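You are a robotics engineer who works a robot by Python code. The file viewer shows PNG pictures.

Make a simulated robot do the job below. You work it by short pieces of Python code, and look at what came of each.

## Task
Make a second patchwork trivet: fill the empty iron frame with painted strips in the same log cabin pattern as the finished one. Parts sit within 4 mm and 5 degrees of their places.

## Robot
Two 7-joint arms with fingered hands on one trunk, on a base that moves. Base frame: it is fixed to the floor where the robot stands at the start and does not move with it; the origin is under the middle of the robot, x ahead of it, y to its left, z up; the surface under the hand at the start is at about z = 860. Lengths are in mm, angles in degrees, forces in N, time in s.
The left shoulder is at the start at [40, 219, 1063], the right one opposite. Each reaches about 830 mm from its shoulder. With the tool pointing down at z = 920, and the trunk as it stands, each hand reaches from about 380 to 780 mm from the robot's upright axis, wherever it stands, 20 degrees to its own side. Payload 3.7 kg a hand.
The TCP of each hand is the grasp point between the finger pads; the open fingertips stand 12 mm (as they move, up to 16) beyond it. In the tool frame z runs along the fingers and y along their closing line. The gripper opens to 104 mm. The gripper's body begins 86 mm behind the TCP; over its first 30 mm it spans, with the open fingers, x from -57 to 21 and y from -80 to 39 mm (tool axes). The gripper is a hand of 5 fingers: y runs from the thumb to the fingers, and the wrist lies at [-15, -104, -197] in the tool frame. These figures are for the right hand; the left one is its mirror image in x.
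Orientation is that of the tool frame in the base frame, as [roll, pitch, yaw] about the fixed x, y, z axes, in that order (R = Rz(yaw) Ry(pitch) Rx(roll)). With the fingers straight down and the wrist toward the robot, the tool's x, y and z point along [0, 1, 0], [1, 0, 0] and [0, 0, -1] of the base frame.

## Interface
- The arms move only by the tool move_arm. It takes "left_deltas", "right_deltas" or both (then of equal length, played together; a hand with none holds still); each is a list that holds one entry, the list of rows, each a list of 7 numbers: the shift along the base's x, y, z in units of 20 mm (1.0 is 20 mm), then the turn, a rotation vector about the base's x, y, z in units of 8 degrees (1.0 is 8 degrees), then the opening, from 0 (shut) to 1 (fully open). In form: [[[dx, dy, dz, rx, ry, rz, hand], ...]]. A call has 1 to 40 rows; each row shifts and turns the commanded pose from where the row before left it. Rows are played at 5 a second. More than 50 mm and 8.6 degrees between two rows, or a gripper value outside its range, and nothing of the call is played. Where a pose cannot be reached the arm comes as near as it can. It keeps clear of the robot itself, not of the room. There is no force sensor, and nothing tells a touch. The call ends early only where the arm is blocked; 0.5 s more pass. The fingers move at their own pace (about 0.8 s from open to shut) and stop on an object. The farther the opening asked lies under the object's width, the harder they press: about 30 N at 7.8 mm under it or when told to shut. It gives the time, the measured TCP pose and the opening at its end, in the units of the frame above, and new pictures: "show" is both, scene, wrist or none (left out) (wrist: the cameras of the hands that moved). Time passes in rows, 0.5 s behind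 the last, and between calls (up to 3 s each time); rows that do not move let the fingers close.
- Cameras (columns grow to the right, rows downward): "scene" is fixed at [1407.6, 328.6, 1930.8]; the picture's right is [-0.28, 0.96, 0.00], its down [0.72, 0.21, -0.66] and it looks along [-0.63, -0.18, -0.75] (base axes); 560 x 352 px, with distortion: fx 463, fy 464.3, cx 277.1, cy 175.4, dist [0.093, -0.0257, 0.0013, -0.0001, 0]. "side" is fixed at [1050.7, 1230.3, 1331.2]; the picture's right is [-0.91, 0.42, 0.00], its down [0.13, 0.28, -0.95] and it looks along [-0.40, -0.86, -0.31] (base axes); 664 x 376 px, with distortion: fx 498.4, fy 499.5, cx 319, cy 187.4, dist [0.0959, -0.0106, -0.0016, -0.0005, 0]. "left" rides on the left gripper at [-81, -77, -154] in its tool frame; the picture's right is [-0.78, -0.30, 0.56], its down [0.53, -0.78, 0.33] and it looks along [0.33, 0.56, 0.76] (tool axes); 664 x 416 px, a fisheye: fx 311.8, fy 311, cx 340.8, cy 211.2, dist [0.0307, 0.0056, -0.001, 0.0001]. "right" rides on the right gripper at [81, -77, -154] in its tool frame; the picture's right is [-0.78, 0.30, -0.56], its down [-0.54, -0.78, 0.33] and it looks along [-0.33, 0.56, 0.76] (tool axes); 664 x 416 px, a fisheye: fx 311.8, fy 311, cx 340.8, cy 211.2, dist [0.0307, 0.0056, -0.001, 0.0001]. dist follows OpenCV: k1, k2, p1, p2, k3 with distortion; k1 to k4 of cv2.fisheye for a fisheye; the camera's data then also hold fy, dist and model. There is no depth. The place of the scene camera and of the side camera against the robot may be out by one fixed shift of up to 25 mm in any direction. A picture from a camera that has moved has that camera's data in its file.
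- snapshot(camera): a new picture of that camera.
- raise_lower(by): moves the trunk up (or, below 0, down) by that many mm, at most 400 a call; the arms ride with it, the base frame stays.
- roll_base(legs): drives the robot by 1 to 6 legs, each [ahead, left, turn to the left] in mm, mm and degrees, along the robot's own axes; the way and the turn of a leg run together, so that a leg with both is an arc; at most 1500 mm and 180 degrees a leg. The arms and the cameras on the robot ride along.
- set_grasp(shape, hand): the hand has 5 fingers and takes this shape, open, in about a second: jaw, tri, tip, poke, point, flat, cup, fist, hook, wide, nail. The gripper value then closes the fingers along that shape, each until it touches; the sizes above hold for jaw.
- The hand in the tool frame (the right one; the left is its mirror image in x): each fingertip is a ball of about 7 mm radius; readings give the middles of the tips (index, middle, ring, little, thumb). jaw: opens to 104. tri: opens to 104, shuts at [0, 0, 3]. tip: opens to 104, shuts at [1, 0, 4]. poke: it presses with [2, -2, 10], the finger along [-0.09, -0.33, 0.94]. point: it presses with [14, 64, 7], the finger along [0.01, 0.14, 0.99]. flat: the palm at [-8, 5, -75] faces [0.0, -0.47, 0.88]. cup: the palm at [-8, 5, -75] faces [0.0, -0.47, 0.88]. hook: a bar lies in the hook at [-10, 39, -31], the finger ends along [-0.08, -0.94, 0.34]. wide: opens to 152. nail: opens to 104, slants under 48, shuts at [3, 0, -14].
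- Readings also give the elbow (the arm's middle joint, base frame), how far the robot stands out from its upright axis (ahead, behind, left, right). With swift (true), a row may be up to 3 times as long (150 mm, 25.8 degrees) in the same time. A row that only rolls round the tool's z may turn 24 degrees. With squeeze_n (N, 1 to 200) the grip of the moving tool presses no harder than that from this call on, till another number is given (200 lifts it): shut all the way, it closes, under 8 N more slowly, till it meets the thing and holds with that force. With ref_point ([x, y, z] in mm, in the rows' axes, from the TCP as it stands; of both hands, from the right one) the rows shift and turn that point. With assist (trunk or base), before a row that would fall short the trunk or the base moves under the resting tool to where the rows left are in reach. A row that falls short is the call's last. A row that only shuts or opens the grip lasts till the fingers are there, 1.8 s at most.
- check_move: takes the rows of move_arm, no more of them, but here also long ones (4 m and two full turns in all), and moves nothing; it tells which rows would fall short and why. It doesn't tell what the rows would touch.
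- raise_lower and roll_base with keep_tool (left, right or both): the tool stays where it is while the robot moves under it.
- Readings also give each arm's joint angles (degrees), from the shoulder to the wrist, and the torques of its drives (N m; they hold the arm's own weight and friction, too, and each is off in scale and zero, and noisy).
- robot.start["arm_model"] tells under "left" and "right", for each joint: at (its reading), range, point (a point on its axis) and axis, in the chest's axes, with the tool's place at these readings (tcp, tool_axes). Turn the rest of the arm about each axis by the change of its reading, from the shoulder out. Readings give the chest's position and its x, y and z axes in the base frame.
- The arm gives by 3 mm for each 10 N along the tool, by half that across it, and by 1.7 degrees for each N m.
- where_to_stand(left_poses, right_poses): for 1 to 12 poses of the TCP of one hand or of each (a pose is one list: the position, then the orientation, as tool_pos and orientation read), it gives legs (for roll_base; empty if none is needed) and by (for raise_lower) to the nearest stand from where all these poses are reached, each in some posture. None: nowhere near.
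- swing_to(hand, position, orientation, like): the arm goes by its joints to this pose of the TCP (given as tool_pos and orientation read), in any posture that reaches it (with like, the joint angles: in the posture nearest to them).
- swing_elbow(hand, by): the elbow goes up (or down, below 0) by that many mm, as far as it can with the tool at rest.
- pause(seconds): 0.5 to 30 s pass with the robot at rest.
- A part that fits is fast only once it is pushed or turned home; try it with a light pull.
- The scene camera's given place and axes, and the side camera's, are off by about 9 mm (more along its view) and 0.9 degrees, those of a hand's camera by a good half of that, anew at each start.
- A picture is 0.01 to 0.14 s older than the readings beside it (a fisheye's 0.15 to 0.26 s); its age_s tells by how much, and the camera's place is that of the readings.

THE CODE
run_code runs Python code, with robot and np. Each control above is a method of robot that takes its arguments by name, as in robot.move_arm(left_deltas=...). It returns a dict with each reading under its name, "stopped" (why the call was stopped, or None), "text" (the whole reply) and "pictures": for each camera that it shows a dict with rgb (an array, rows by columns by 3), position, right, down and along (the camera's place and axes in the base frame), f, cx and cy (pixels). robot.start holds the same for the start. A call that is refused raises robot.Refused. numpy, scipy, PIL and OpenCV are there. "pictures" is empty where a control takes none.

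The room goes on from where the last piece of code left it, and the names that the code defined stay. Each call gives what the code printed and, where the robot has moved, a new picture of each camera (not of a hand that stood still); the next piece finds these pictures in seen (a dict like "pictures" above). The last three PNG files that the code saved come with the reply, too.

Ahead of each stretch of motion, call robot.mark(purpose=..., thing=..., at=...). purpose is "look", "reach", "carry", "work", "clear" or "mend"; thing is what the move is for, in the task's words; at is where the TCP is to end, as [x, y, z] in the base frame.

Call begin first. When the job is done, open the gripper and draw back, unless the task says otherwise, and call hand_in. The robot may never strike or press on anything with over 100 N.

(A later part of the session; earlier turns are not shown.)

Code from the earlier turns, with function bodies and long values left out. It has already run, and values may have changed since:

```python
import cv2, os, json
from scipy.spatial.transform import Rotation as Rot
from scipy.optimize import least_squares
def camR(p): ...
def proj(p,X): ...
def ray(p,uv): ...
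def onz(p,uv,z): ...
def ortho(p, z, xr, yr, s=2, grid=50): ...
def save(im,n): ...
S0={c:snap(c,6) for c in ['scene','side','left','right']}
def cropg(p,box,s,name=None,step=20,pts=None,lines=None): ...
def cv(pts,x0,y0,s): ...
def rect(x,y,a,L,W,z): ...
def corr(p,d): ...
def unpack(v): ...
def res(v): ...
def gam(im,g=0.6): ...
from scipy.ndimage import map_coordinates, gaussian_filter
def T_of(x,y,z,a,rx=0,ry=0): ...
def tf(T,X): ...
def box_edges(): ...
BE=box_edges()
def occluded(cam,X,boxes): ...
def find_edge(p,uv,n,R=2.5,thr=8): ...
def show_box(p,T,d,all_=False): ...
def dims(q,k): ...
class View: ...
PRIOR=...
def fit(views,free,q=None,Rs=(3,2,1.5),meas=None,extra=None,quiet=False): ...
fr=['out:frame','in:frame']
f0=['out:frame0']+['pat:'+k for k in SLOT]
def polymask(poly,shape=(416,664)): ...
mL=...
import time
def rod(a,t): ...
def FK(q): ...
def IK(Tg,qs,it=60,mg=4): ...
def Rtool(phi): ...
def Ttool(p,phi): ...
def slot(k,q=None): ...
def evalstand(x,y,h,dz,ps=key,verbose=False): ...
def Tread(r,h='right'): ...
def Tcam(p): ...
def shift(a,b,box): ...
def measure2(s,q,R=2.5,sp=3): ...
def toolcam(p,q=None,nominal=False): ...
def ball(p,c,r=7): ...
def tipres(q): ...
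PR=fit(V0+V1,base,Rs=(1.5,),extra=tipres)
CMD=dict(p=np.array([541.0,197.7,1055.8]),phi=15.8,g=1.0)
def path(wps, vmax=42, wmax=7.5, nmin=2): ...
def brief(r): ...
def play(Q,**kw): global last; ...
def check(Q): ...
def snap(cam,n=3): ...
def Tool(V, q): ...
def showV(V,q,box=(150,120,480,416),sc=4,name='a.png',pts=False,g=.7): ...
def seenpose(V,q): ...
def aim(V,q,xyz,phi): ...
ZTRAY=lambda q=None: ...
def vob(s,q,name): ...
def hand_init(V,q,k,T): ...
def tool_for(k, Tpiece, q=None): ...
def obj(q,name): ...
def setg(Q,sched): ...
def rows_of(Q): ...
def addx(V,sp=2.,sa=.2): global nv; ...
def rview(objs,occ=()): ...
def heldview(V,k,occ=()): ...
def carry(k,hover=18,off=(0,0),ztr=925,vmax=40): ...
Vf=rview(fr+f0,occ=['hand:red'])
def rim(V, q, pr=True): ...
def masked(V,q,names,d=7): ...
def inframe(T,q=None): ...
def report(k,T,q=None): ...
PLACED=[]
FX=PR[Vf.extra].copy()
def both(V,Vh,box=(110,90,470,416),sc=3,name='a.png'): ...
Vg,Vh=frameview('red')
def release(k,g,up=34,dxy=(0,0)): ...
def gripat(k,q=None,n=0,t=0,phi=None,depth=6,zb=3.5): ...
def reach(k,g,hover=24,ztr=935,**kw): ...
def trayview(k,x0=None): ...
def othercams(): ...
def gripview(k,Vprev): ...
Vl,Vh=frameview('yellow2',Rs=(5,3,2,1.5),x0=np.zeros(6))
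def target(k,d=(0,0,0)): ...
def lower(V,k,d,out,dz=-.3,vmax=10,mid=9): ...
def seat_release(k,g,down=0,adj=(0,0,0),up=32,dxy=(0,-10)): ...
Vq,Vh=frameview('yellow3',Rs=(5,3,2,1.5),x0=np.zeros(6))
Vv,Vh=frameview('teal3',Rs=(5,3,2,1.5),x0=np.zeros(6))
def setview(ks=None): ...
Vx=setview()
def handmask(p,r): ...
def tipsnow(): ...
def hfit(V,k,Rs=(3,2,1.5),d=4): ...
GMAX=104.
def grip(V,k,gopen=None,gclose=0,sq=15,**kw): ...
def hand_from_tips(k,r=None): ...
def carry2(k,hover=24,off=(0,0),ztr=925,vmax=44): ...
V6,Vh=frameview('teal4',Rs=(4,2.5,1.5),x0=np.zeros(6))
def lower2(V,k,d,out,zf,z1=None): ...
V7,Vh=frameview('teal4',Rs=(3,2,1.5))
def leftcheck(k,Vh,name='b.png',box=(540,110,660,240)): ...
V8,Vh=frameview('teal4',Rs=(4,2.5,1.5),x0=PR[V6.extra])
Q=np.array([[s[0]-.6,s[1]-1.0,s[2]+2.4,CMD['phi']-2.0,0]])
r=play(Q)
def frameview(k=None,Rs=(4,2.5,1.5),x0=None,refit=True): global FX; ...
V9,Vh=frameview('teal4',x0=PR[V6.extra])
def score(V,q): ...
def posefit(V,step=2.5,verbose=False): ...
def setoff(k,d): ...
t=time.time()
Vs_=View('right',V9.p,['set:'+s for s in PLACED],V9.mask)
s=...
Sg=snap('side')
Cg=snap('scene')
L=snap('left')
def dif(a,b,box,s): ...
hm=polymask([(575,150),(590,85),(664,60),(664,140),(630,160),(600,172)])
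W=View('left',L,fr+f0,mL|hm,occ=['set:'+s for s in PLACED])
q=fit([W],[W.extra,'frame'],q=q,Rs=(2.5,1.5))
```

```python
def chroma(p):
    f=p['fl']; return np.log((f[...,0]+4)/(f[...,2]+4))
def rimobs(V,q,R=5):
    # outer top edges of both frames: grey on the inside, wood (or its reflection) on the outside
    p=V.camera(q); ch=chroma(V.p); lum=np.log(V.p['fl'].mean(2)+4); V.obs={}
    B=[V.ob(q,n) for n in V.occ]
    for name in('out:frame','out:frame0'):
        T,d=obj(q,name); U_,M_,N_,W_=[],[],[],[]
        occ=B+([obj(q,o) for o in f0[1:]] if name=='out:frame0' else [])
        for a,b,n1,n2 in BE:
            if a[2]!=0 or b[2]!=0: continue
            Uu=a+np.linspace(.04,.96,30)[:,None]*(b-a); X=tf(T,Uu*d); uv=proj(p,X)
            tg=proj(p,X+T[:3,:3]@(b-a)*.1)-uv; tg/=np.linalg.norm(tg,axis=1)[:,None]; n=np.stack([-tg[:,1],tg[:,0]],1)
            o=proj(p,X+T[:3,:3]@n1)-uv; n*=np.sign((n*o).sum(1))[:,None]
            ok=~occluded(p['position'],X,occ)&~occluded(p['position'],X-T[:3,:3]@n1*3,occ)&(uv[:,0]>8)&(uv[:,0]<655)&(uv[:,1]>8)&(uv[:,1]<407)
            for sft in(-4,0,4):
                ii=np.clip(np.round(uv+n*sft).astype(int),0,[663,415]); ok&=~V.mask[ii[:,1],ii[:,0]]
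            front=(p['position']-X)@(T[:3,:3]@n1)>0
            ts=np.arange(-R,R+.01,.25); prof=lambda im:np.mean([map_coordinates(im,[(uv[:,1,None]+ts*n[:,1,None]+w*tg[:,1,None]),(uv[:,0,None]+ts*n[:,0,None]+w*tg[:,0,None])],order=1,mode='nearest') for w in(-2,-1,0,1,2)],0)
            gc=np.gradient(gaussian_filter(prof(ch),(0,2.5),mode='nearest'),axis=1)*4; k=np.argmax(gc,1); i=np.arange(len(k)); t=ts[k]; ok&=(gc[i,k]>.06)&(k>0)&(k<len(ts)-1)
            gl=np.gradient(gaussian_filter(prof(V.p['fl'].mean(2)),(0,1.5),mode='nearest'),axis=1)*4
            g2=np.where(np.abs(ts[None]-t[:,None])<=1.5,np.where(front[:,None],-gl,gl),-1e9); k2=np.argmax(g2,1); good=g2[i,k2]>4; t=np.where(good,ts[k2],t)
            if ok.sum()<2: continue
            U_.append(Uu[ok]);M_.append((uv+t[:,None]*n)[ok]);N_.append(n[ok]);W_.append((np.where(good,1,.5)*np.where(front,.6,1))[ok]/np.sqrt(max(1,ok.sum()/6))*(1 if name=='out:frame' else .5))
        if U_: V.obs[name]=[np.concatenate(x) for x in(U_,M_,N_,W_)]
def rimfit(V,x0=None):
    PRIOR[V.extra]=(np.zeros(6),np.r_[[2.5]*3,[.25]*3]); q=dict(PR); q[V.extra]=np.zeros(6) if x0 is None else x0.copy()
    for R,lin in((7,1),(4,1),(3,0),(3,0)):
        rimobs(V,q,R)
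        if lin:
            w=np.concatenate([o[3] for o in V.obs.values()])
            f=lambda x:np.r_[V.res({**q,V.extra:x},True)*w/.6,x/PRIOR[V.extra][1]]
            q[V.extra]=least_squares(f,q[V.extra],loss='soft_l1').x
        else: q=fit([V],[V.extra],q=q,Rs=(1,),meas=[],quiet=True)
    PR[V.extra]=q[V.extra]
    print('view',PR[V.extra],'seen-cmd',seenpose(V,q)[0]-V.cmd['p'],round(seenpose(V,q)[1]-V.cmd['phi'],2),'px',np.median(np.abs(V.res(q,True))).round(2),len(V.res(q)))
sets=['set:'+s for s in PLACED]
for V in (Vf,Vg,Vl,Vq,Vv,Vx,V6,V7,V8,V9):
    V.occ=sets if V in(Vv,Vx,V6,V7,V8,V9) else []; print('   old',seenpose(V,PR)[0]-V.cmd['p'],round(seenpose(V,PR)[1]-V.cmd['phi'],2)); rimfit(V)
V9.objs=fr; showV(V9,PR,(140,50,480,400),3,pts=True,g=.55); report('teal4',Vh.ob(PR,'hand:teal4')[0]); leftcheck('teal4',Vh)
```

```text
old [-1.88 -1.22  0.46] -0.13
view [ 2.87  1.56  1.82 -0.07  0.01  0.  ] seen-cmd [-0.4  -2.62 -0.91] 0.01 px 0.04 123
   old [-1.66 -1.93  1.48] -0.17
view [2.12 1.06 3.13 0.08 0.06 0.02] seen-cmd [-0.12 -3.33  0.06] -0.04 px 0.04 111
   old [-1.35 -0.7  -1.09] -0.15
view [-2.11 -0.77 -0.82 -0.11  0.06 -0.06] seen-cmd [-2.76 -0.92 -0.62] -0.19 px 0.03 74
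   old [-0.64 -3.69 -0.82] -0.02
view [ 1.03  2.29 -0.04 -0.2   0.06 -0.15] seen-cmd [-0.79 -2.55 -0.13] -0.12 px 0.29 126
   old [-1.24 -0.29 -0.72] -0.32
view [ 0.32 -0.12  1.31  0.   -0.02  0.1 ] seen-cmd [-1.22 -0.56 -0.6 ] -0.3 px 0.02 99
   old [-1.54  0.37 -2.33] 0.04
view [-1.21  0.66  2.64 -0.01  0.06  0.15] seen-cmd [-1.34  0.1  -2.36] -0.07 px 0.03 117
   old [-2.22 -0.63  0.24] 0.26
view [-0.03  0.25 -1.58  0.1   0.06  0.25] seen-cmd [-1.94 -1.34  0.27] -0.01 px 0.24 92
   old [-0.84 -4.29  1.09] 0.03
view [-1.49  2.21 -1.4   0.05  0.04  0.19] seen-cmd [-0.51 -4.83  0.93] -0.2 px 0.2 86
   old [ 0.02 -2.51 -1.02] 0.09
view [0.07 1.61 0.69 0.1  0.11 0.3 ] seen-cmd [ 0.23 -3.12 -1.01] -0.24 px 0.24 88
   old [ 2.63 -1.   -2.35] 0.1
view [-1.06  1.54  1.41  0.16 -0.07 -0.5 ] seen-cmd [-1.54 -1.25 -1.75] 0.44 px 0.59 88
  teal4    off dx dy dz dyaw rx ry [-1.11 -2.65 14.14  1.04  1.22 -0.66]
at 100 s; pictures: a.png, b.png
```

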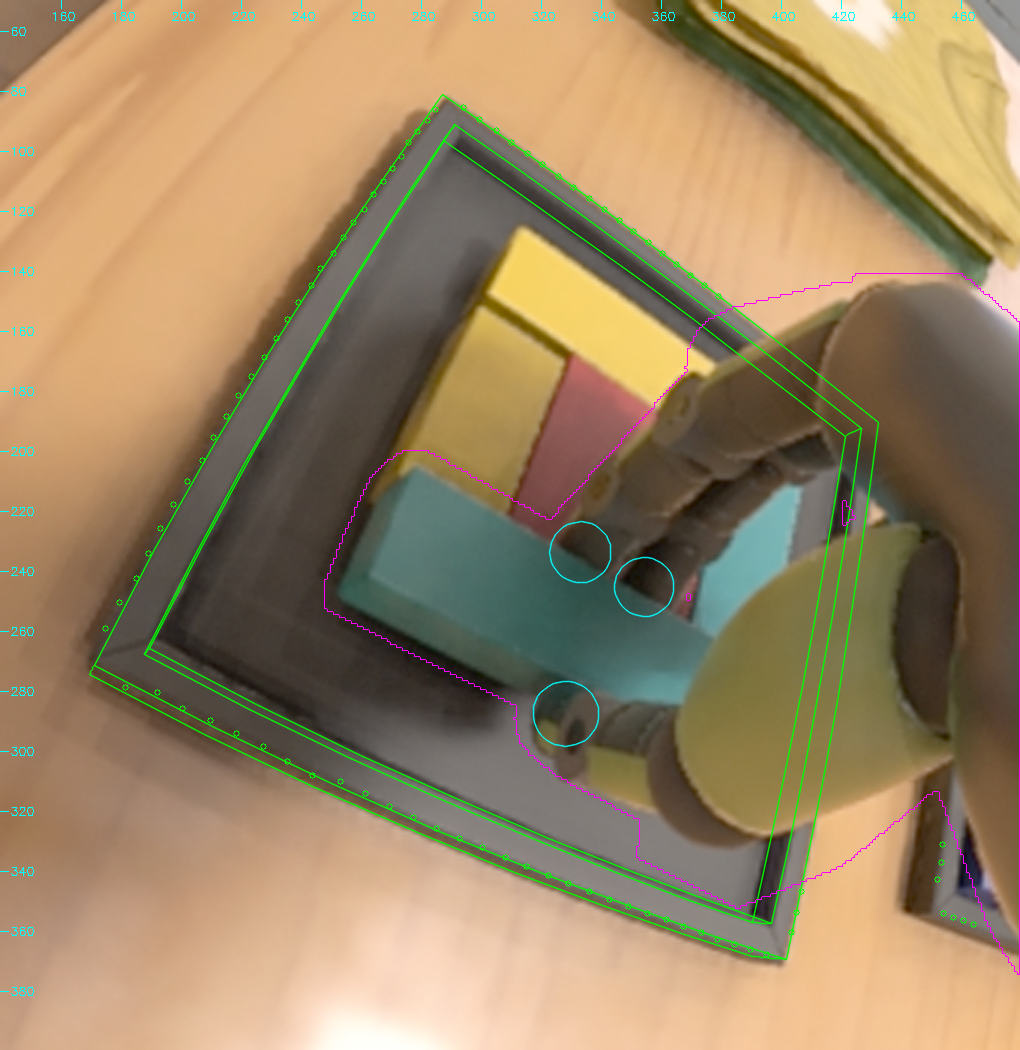

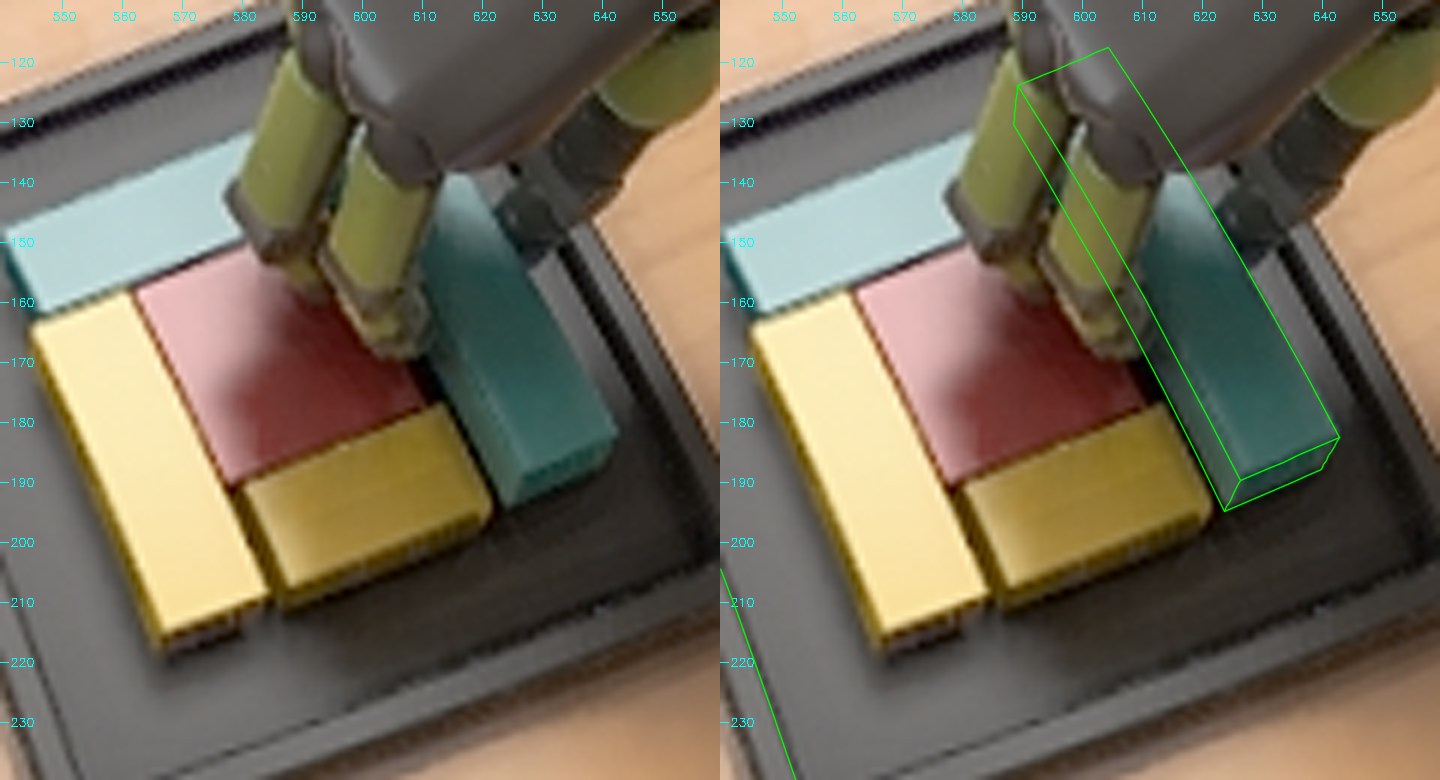

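```python
def frameview(k=None,Rs=(3,2,1.5),sets=True):
    so=['set:'+s for s in PLACED]
    V=rview(fr,occ=so); m0=V.mask
    if k: V.mask=masked(V,PR,['hand:'+k],9)
    rimfit(V)
    if sets:
        Vs=View('right',V.p,so,V.mask); Vs.extra=V.extra; Vs.r=V.r
        for s in PLACED: PRIOR['set_'+s]=(PR['set_'+s].copy(),np.array([.8,.8,.6]))
        PR.update(fit([Vs],['set_'+s for s in PLACED],Rs=(2.5,1.5),quiet=True))
        for s in PLACED: PRIOR.pop('set_'+s); report(s,obj(PR,'set:'+s)[0])
    V.objs=fr+so; Vh=None
    if k:
        Vh=heldview(V,k); Vh.mask=m0; Vh.occ=so
        PR.update(fit([Vh],['hand_'+k],Rs=Rs)); report(k,Vh.ob(PR,'hand:'+k)[0])
    return V,Vh
setoff('red',(-1,.8,0)); setoff('yellow2',(-.8,-2,.8)); setoff('yellow3',(-.8,.3,0)); setoff('teal3',(-1,-1.2,.3))
V10,Vh=frameview('teal4'); print(np.std(V10.p['fl']-V9.p['fl'])); both(V10,Vh,(140,50,480,400),3); leftcheck('teal4',Vh)
```

```text
view [-1.11  1.59  1.33  0.17 -0.07 -0.51] seen-cmd [-1.58 -1.29 -1.71] 0.45 px 0.44 88
  red      off dx dy dz dyaw rx ry [-1.61  2.36  0.   -0.    0.    0.  ]
  yellow2  off dx dy dz dyaw rx ry [-0.66 -1.77  0.    0.25  0.    0.  ]
  yellow3  off dx dy dz dyaw rx ry [-0.29  1.68  0.    0.02  0.    0.  ]
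  teal3    off dx dy dz dyaw rx ry [-1.  -1.2  0.   0.3  0.   0. ]
hand_teal4 [-0.61  3.02  2.5   3.62  1.22 -0.68] +- [0.12 0.27 0.44 0.3  0.67 0.42]
median px [('right', 51, 0.27)]
  teal4    off dx dy dz dyaw rx ry [-1.2  -2.67 14.15  1.11  1.26 -0.77]
3.003363096818339
at 100 s; pictures: a.png, b.png
```

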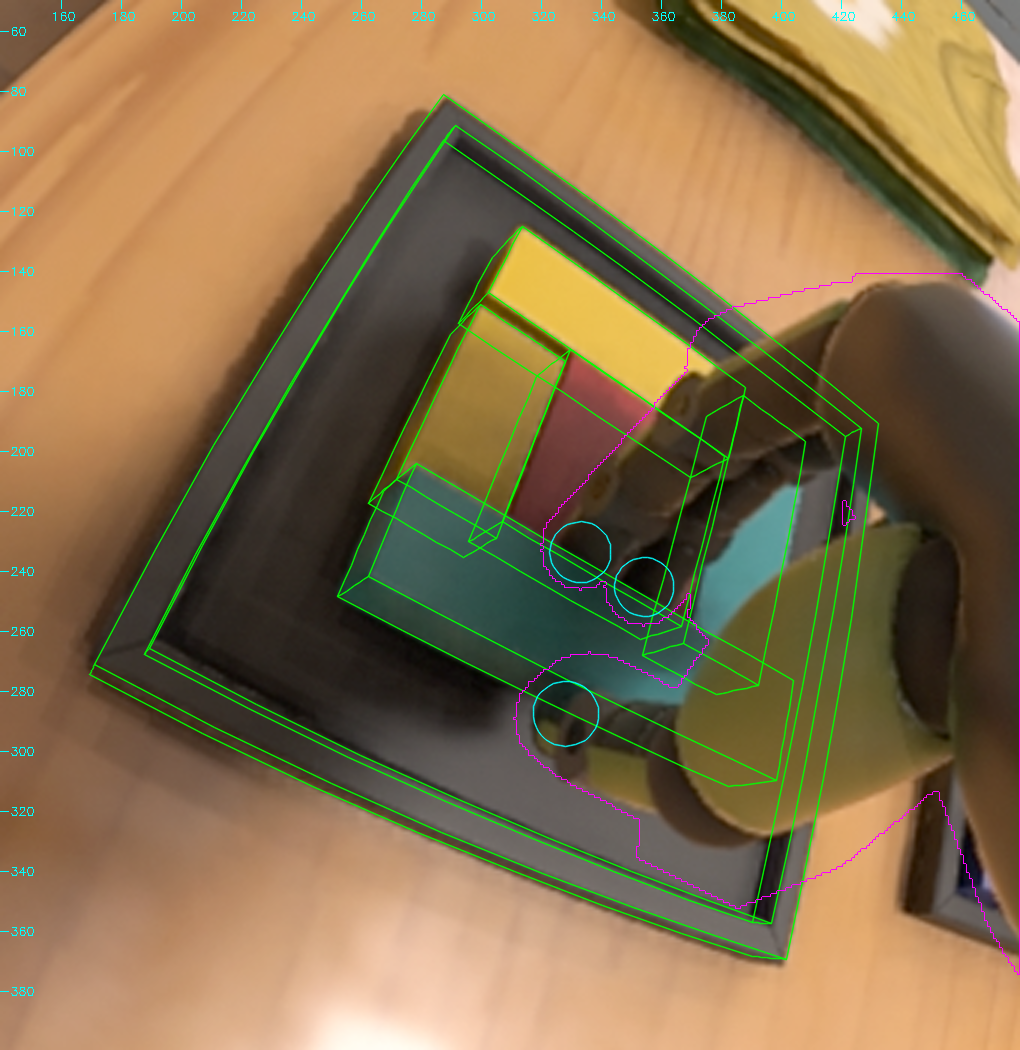

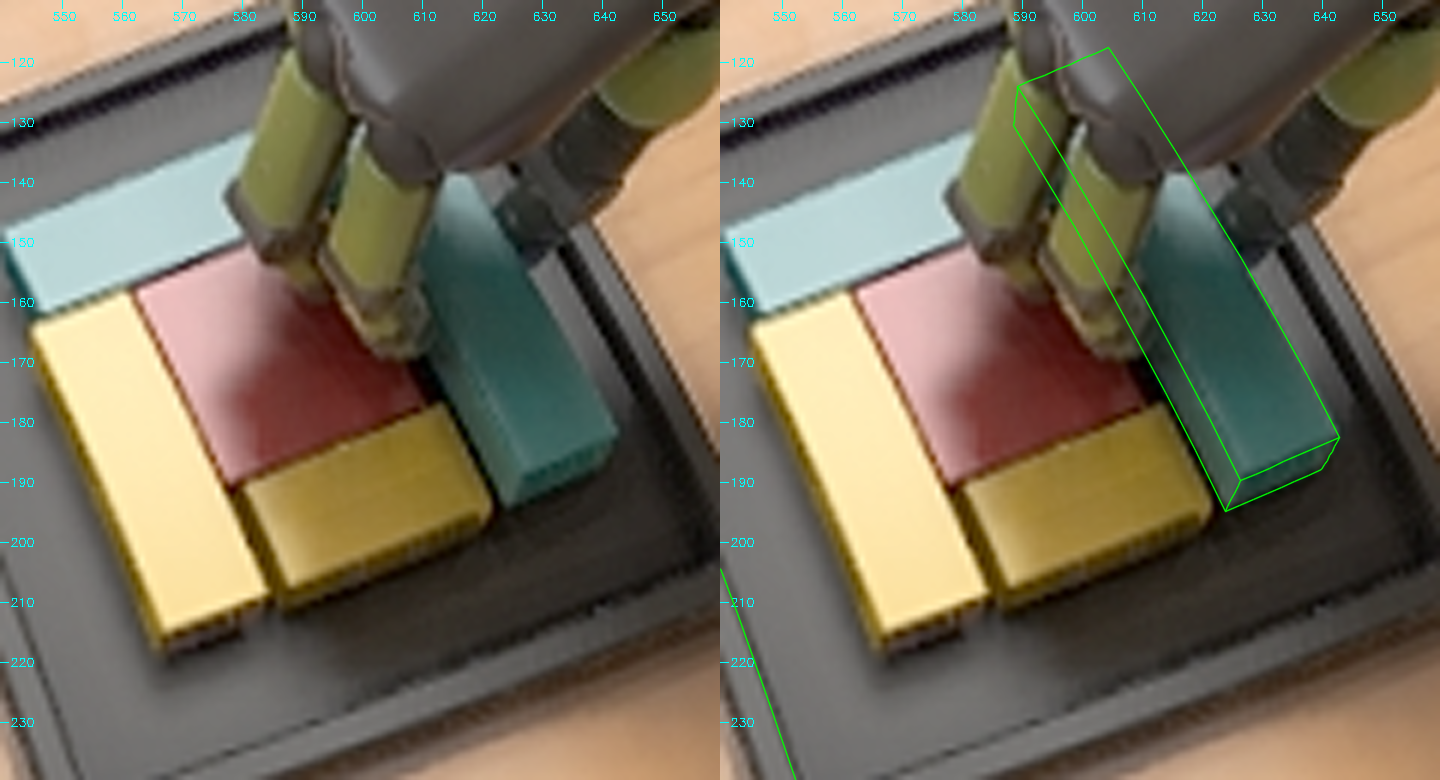

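```python
r=robot.pause(seconds=0.5); last=r; brief(r)
V10,Vh=frameview('teal4'); print(np.std(V10.p['fl']-V9.p['fl'])); both(V10,Vh,(140,50,480,400),3); leftcheck('teal4',Vh)
```

```text
t 100.2 stopped None | pos [556.3, 338.6, 897.4] cmd [556.  341.4 895.7] | ori [179.9, -0.3, 178.6] cmd yaw 178.7 | gap 18.0 cmd 0.0
  tips [[9.2, 14.3, 4.8], [-7.7, 15.2, 3.8], [-24.8, -4.1, -66.1], [-36.8, -5.0, -70.5], [0.2, -19.9, 3.4]] 
  q [89.7, 39.1, -84.2, 96.8, 101.0, -60.0, -17.5] elbow [465.4, -40.6, 1061.9] chest [70.3, 269.0, 1064.8]
view [ 0.36  2.39 -0.17  0.03  0.07  0.26] seen-cmd [-0.15 -2.62 -0.15] -0.24 px 0.05 87
  red      off dx dy dz dyaw rx ry [-1.4   2.05  0.    0.22  0.    0.  ]
  yellow2  off dx dy dz dyaw rx ry [-0.37 -2.3   0.    0.51  0.    0.  ]
  yellow3  off dx dy dz dyaw rx ry [-0.3   1.43  0.    0.32  0.    0.  ]
  teal3    off dx dy dz dyaw rx ry [-1.  -1.2  0.   0.3  0.   0. ]
hand_teal4 [-0.3   2.7   2.47  2.67  1.79 -0.22] +- [0.11 0.29 0.45 0.36 0.59 0.42]
median px [('right', 52, 0.2)]
  teal4    off dx dy dz dyaw rx ry [-0.12 -3.72 15.66 -0.53  1.56 -0.59]
16.227944577585006
at 100 s; pictures: scene, side, a.png, b.png
```

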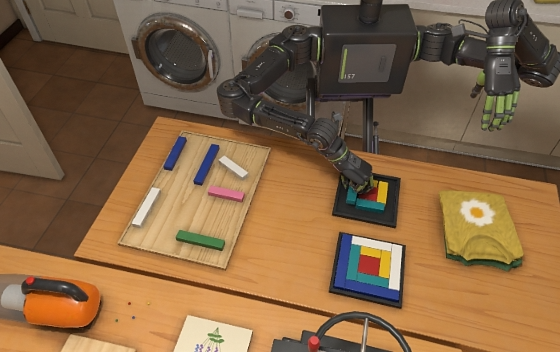

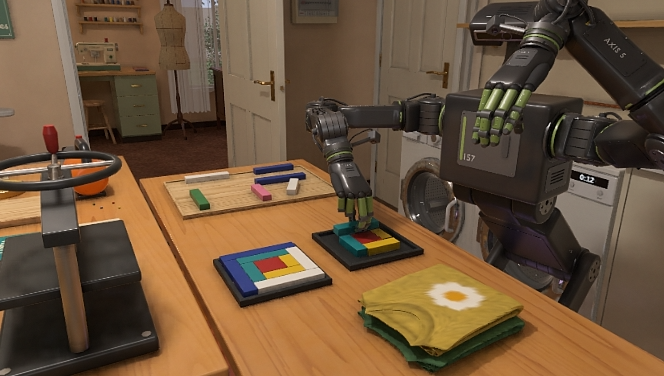

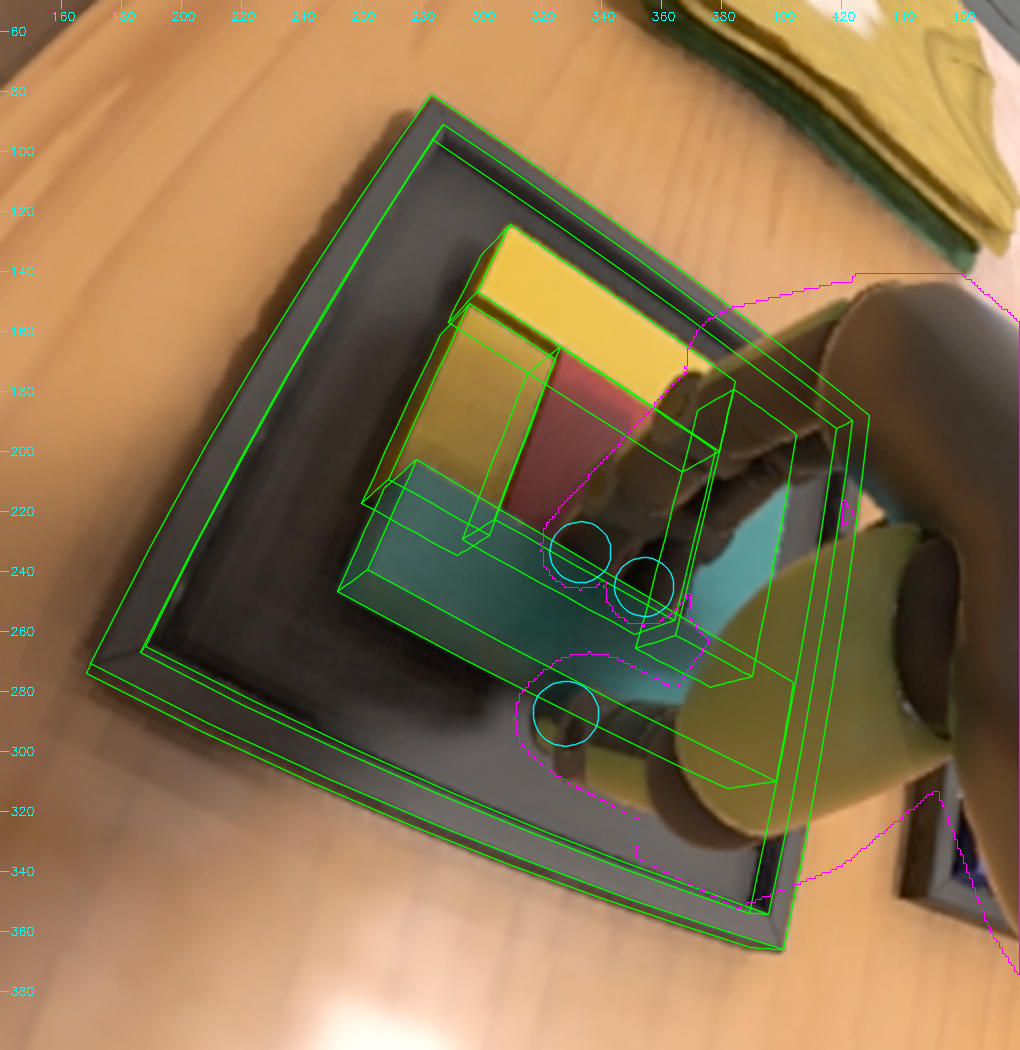

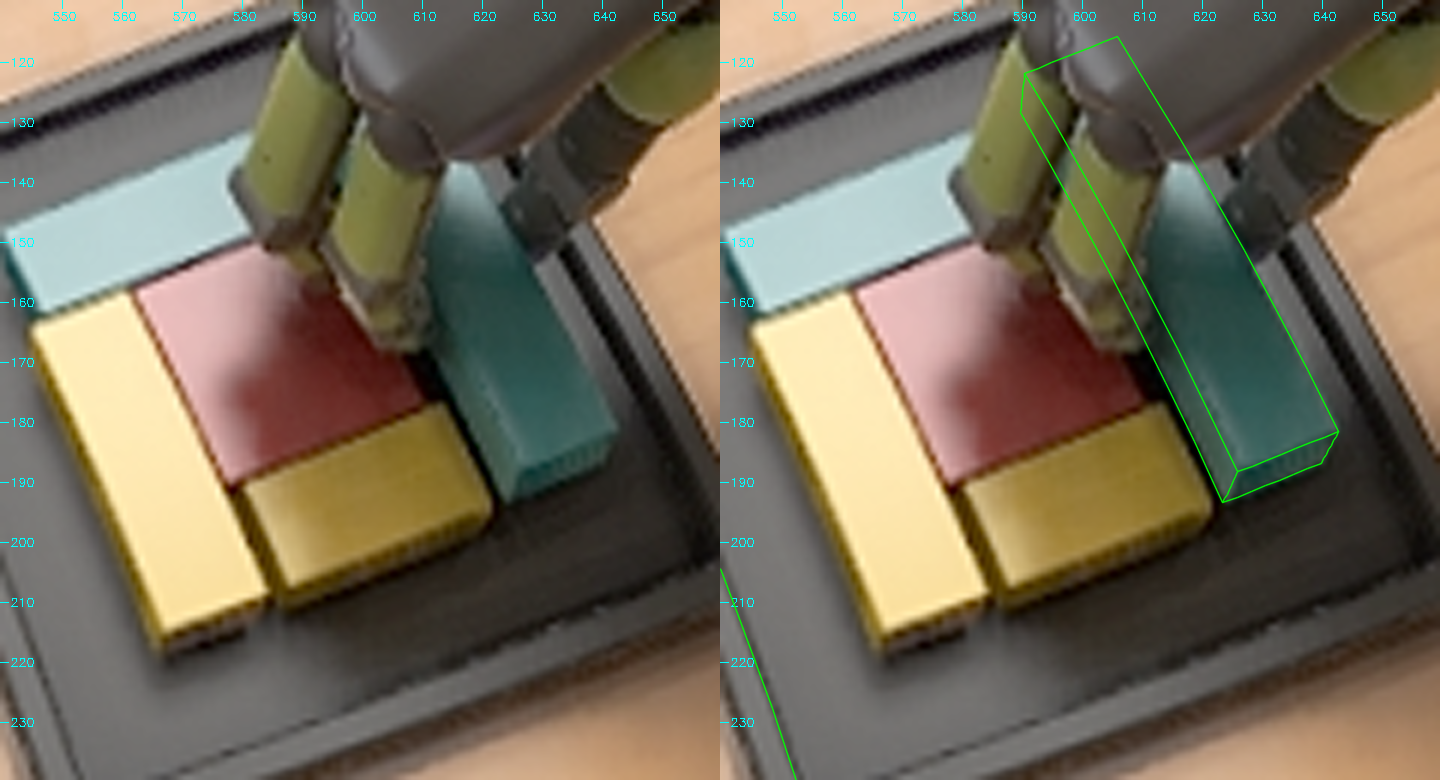

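```python
def hold(Q,n=2): return np.vstack([Q]+[Q[-1]]*n)
T=Vh.ob(PR,'hand:teal4')[0]; PR['set_teal4']=np.array([T[0,3],T[1,3],np.degrees(np.arctan2(T[1,0],T[0,0]))]); PLACED.append('teal4')
s=CMD['p']+[0,.3,-1.3]; a=CMD['phi']
Q=hold(np.array([[*s,a,0],[*s,a,0],[*s,a,44]]),1); r=play(Q)
V11,_=frameview(); both(V11,None,(140,50,480,400),3)
L=snap('left'); L['rgb']=gam(L['rgb'],.7); cropg(L,(520,100,664,250),6,'b.png')
```

```text
t 102.2 stopped None | pos [555.5, 339.7, 895.0] cmd [556.  341.7 894.4] | ori [179.9, -0.3, 178.6] cmd yaw 178.7 | gap 44.3 cmd 44.0
  tips [[9.1, 29.0, 4.2], [-8.0, 29.3, 4.3], [-25.1, -6.8, -55.5], [-36.7, -9.2, -62.1], [-0.1, -29.5, 2.8]] 
  q [89.5, 39.1, -84.2, 96.9, 100.9, -59.8, -17.4] elbow [467.0, -39.9, 1061.6] chest [70.3, 269.0, 1064.8]
view [-0.35  2.04 -0.08  0.1   0.06  0.27] seen-cmd [-0.53 -2.67 -0.38] -0.18 px 0.17 86
  red      off dx dy dz dyaw rx ry [-0.41  2.05  0.   -0.3   0.    0.  ]
  yellow2  off dx dy dz dyaw rx ry [-0.38 -2.29  0.    0.54  0.    0.  ]
  yellow3  off dx dy dz dyaw rx ry [-0.37  1.63  0.    0.65  0.    0.  ]
  teal3    off dx dy dz dyaw rx ry [-0.34 -2.09  0.    0.59  0.    0.  ]
  teal4    off dx dy dz dyaw rx ry [-1.33 -4.41  0.   -0.16  0.    0.  ]
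at 102 s; pictures: scene, right, side, a.png, b.png
```

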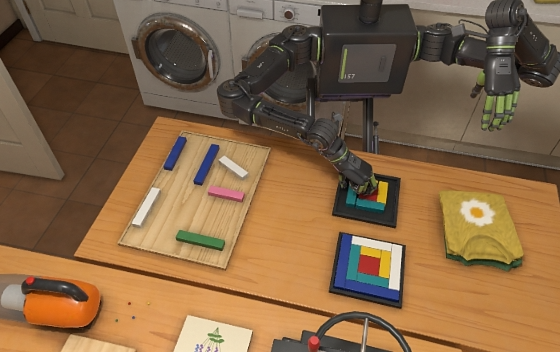

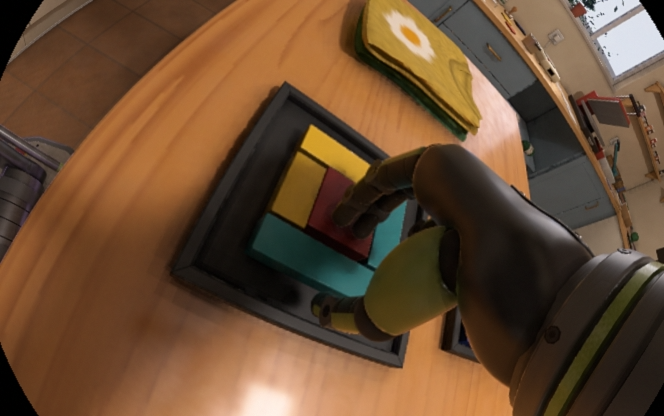

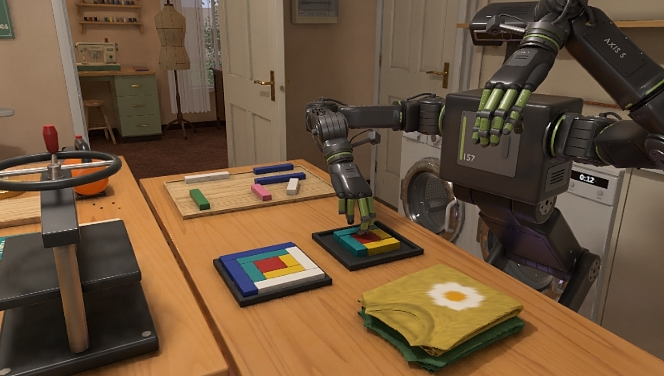

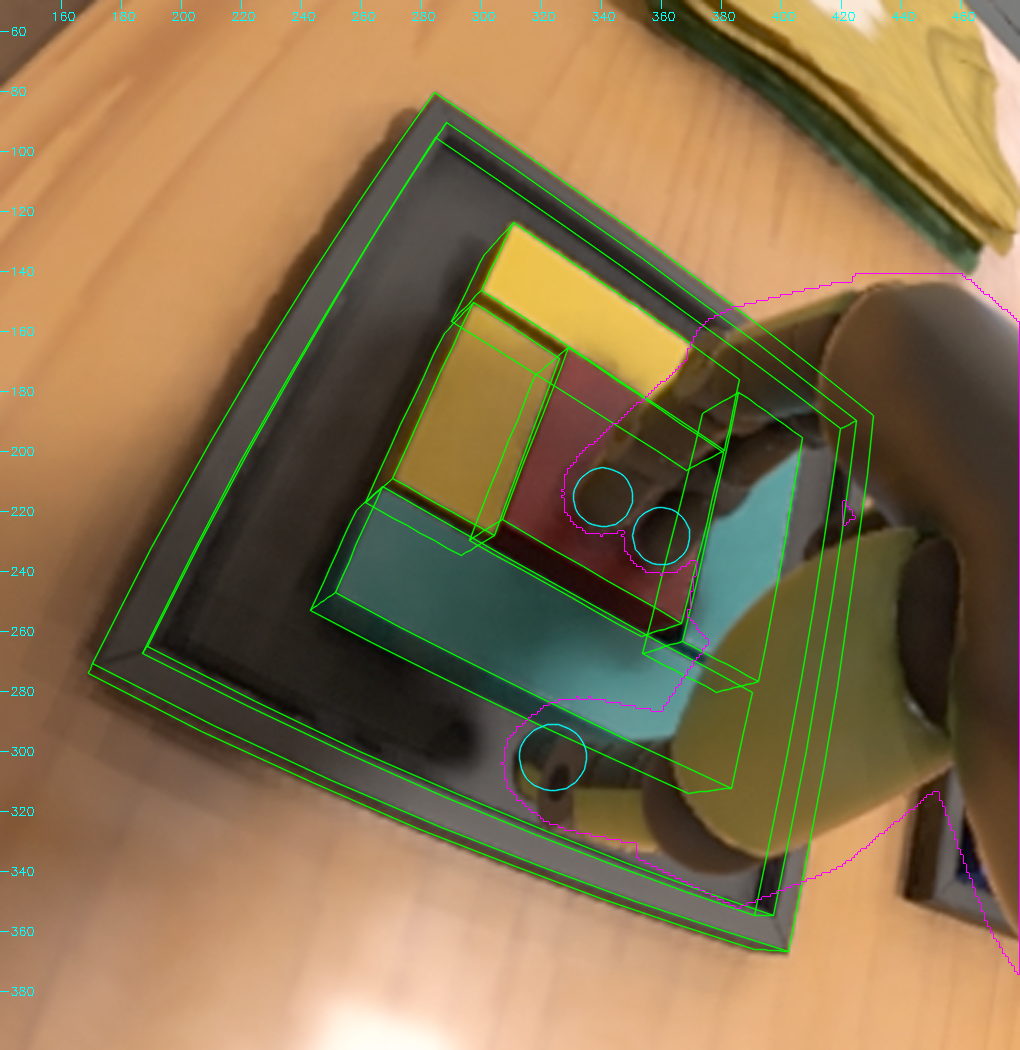

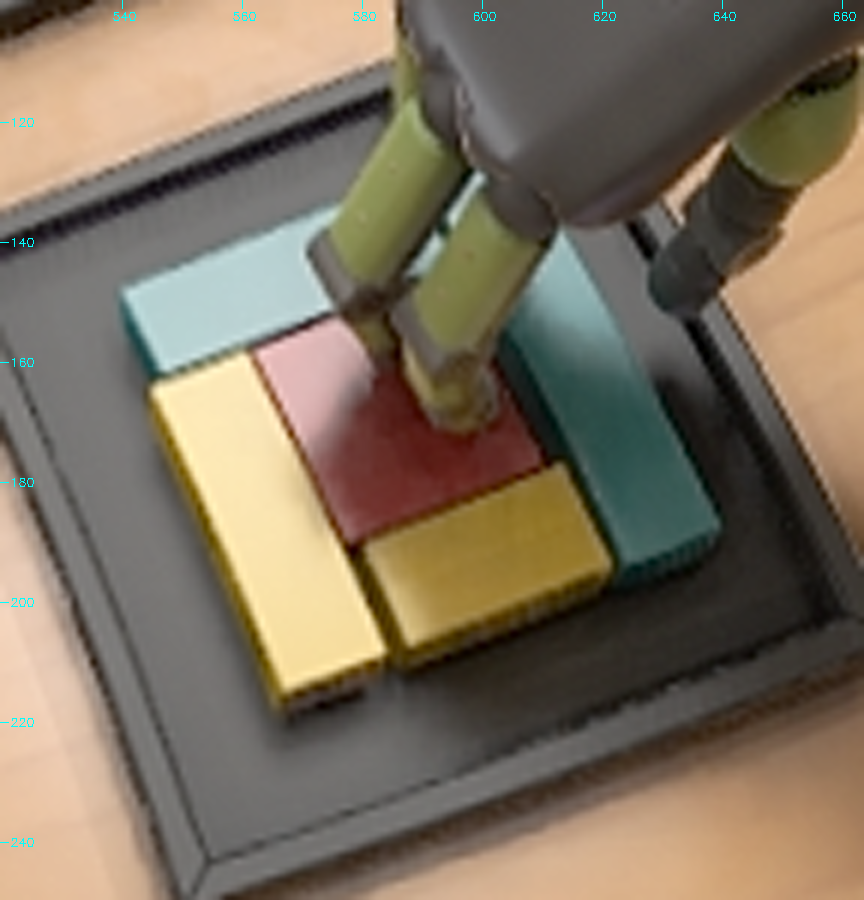

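```python
CMD['roll']=0.
def Rfull(phi,roll): return Rtool(phi)@Rot.from_euler('x',roll,degrees=True).as_matrix()
def rows_of(Q):
    pp=CMD['p']; Rp=Rfull(CMD['phi'],CMD['roll']); R=[]
    for w in Q:
        Rn=Rfull(w[3],w[5] if len(w)>5 else 0); d=np.array(w[:3])-pp; rv=np.degrees(Rot.from_matrix(Rn@Rp.T).as_rotvec()); pp=np.array(w[:3],float); Rp=Rn
        R.append([*(d/20),*(rv/8),round(float(np.clip(w[4]/GMAX,0,1)),4)])
    return [[[float(round(v,9)) for v in x] for x in R]]
_play=play
def play(Q,**kw):
    r=_play(Q,**kw); CMD['roll']=float(Q[-1][5]) if len(Q[-1])>5 else 0.; return r
TF=lambda:T_of(*PR['frame'][:2],PR['zt'][0]+PR['FF'][0]+PR['H'][0],PR['frame'][2])
def tipw(xyz,tip,phi,roll,g,bias):
    # TCP command that puts the fingertip (tool frame) at xyz in the frame's axes (z from the strips' top)
    return [*(tf(TF(),np.array(xyz,float))-Rfull(phi,roll)@np.array(tip)-bias),phi,g,roll]
bias=seenpose(V11,PR)[0]-V11.cmd['p']; TH=[0,-29.6,2.8]; FG=[.3,29.2,4.2]
now=tf(np.linalg.inv(TF()),tf(Tool(V11,PR),np.array([TH,FG]))); print(now)
ph=91.3
Q=np.array([tipw(x,TH,ph,ro,44,bias) for x,ro in [((0,-68,6.5),-5),((0,-67,1),-11),((0,-66,-3.5),-16),((0,-63.5,-4),-16),((0,-60.5,-4),-16),((0,-58.2,-4),-16),((0,-57.3,-4),-16)]])
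for w in Q: print(tf(np.linalg.inv(TF()),w[:3]+bias+Rfull(w[3],w[5])@np.array(FG)))
Q=hold(Q,2); check(Q)
robot.mark(purpose='work',thing='long teal strip',at=[float(x) for x in Q[-1,:3].round()])
r=play(Q); setoff('teal4',(-1.3,.5,0)); setoff('yellow2',(-.4,-.4,.3)); setoff('teal3',(-.5,-.4,.3))
V12,_=frameview(); both(V12,None,(140,50,480,400),3); print(tf(np.linalg.inv(TF()),tf(Tool(V12,PR),np.array(last['right_fingertips'])[[0,1,4]])))
L=snap('left'); L['rgb']=gam(L['rgb'],.7); cropg(L,(520,100,664,250),6,'b.png')
```

```text
[[ -2.29 -68.89   8.77]
 [  0.62 -10.16   7.6 ]]
[ 0.06 -9.3  10.23]
[ 0.05 -9.01 10.85]
[ 0.04 -9.09 11.36]
[ 0.04 -6.59 10.86]
[ 0.04 -3.59 10.86]
[ 0.04 -1.29 10.86]
[ 0.04 -0.39 10.86]
every row is in reach
right fingertips at the last pose, as now bent (base frame): [[547.0, 379.0, 894.0], [564.0, 380.0, 894.0], [582.0, 329.0, 942.0], [593.0, 326.0, 947.0], [557.0, 322.0, 879.0]]
t 104.1 stopped None | pos [556.2, 349.6, 890.9] cmd [556.5 351.4 889.5] | ori [164.1, -0.2, -178.7] cmd yaw 181.3 | gap 44.3 cmd 44.0
  tips [[9.1, 29.0, 4.2], [-8.2, 30.3, 3.4], [-24.8, -6.3, -55.1], [-36.7, -9.2, -62.1], [-0.1, -29.5, 2.8]] 
  q [78.9, 44.8, -77.2, 99.2, 107.3, -48.0, -30.6] elbow [450.5, -71.9, 1023.9] chest [70.3, 268.9, 1064.8]
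view [-0.66  0.04  0.29 -0.    0.04  0.02] seen-cmd [-0.69 -2.   -0.28] -0.22 px 0.22 94
  red      off dx dy dz dyaw rx ry [-0.94  2.85  0.   -0.44  0.    0.  ]
  yellow2  off dx dy dz dyaw rx ry [-0.51 -0.39  0.    0.26  0.    0.  ]
  yellow3  off dx dy dz dyaw rx ry [-0.4   2.06  0.    0.65  0.    0.  ]
  teal3    off dx dy dz dyaw rx ry [ 0.13 -0.4   0.    0.27  0.    0.  ]
  teal4    off dx dy dz dyaw rx ry [-1.26  0.39  0.    0.31  0.    0.  ]
[[ -8.82   0.16  10.97]
 [  8.49   1.05  11.99]
 [ -0.17 -56.52  -3.89]]
at 104 s; pictures: scene, right, side, a.png, b.png
```

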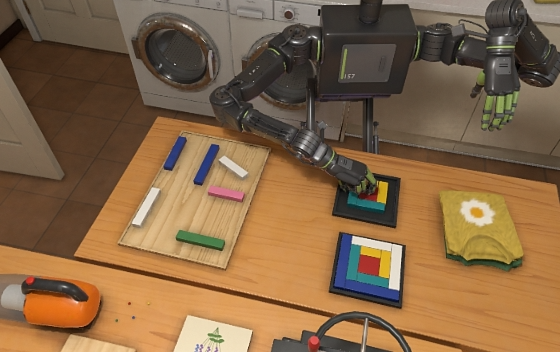

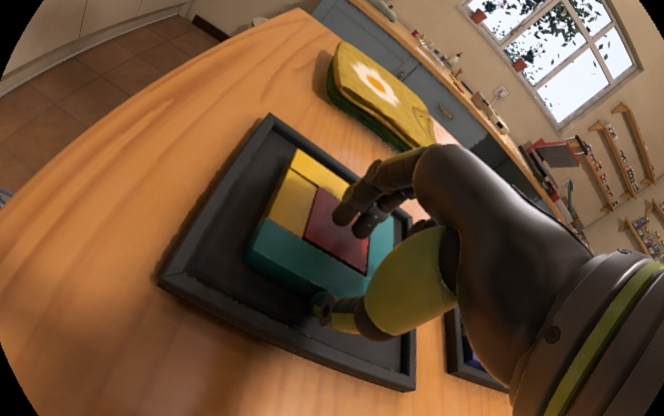

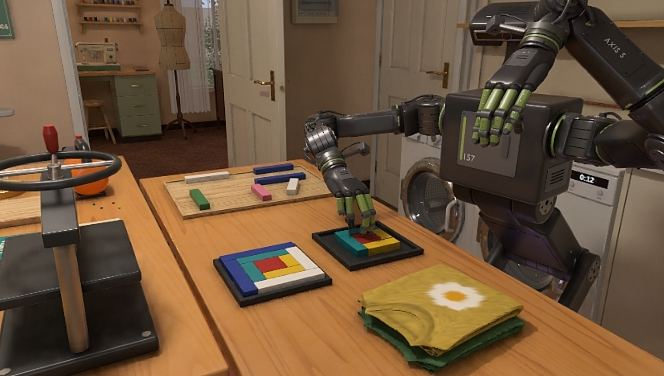

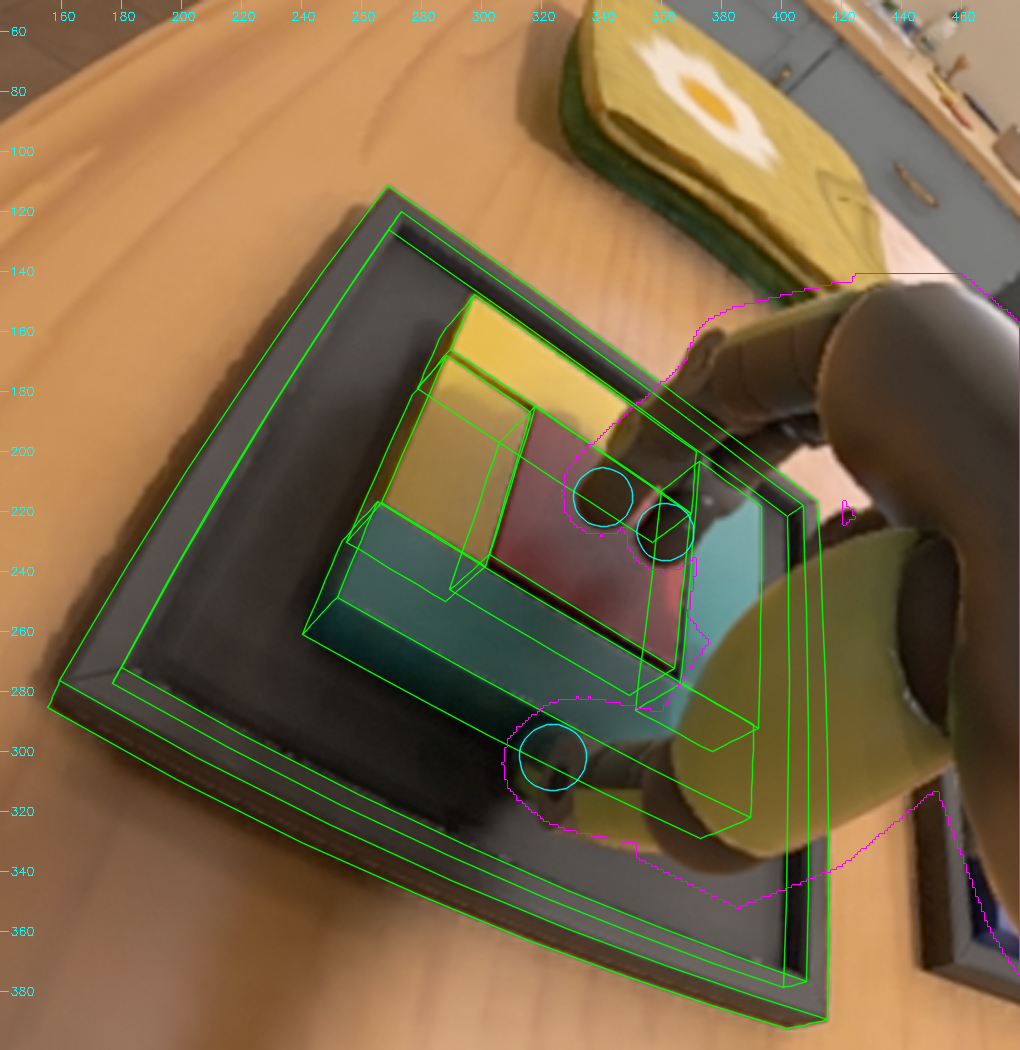

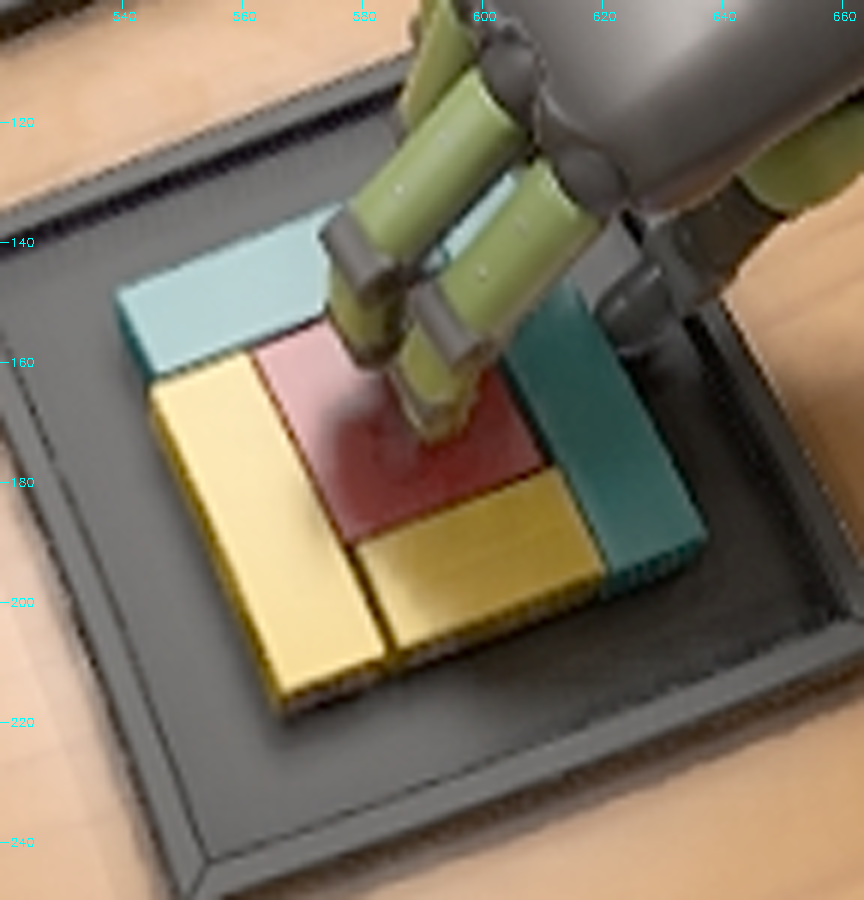

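```python
bias=np.array([-.6,-2.3,-.3]); FG=[.4,29.5,3.9]
Q=[tipw((0,-59.5,0),TH,ph,-15,44,bias),tipw((0,-57,12),TH,ph,-9,44,bias)]
Q+=[tipw(x,FG,ph,ro,44,bias) for x,ro in [((-2,24,17),-2),((-4,49,14),5),((-6,62,9),11),((-7,64,0),16),((-7,63,-4),16),((-7,60,-4),16),((-7,57.2,-4),16),((-7,55.7,-4),16)]]
Q=np.array(Q)
for w in Q: print(tf(np.linalg.inv(TF()),w[:3]+bias+(Rfull(w[3],w[5])@np.array([TH,FG]).T).T).ravel())
Q=hold(Q,2); check(Q)
robot.mark(purpose='work',thing='long yellow strip',at=[float(x) for x in Q[-1,:3].round()])
r=play(Q); setoff('yellow3',(-.4,-1.1,.3)); setoff('red',(-.6,-.3,0))
V13,_=frameview(); both(V13,None,(140,30,480,400),3); print(tf(np.linalg.inv(TF()),tf(Tool(V13,PR),np.array(last['right_fingertips'])[[0,1,4]])))
L=snap('left'); L['rgb']=gam(L['rgb'],.7); cropg(L,(500,100,664,250),6,'b.png')
```

```text
[  0.   -59.5    0.    -0.05  -2.13  14.23]
[  0.   -57.    12.    -0.05   1.55  20.16]
[ -1.96 -35.1   16.04  -2.    24.    17.  ]
[-3.96 -9.78 20.25 -4.   49.   14.  ]
[-5.95  4.19 21.36 -6.   62.    9.  ]
[-6.94  7.49 17.35 -7.   64.    0.  ]
[-6.94  6.49 13.35 -7.   63.   -4.  ]
[-6.94  3.49 13.35 -7.   60.   -4.  ]
[-6.94  0.69 13.35 -7.   57.2  -4.  ]
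[-6.94 -0.81 13.35 -7.   55.7  -4.  ]
every row is in reach
right fingertips at the last pose, as now bent (base frame): [[538.0, 434.0, 879.0], [555.0, 436.0, 879.0], [573.0, 417.0, 945.0], [584.0, 417.0, 953.0], [548.0, 378.0, 896.0]]
t 106.8 stopped None | pos [549.5, 409.9, 890.1] cmd [548.  408.9 890.5] | ori [-164.1, 0.0, -178.5] cmd yaw 181.3 | gap 44.7 cmd 44.0
  tips [[9.1, 29.0, 4.2], [-8.2, 30.3, 3.4], [-24.8, -6.3, -55.1], [-36.7, -9.2, -62.1], [-0.1, -29.5, 2.8]] 
  q [96.1, 17.1, -89.9, 79.2, 100.3, -72.4, -14.0] elbow [484.2, 80.6, 1090.6] chest [69.8, 267.4, 1059.2]
view [-2.03  0.96 -0.42 -0.12  0.1  -0.16] seen-cmd [-1.13 -1.38 -0.62] 0.05 px 0.23 76
  red      off dx dy dz dyaw rx ry [-0.89 -1.05  0.    0.    0.    0.  ]
  yellow2  off dx dy dz dyaw rx ry [-1.31 -1.34  0.    0.26  0.    0.  ]
  yellow3  off dx dy dz dyaw rx ry [-1.3  -2.09  0.    0.35  0.    0.  ]
  teal3    off dx dy dz dyaw rx ry [-1.07 -0.06  0.    0.12  0.    0.  ]
  teal4    off dx dy dz dyaw rx ry [-2.1  -0.53  0.    0.11  0.    0.  ]
[[-16.22  56.09  -4.54]
 [  1.08  57.48  -4.11]
 [ -7.31   0.24  13.06]]
at 107 s; pictures: scene, right, side, a.png, b.png
```

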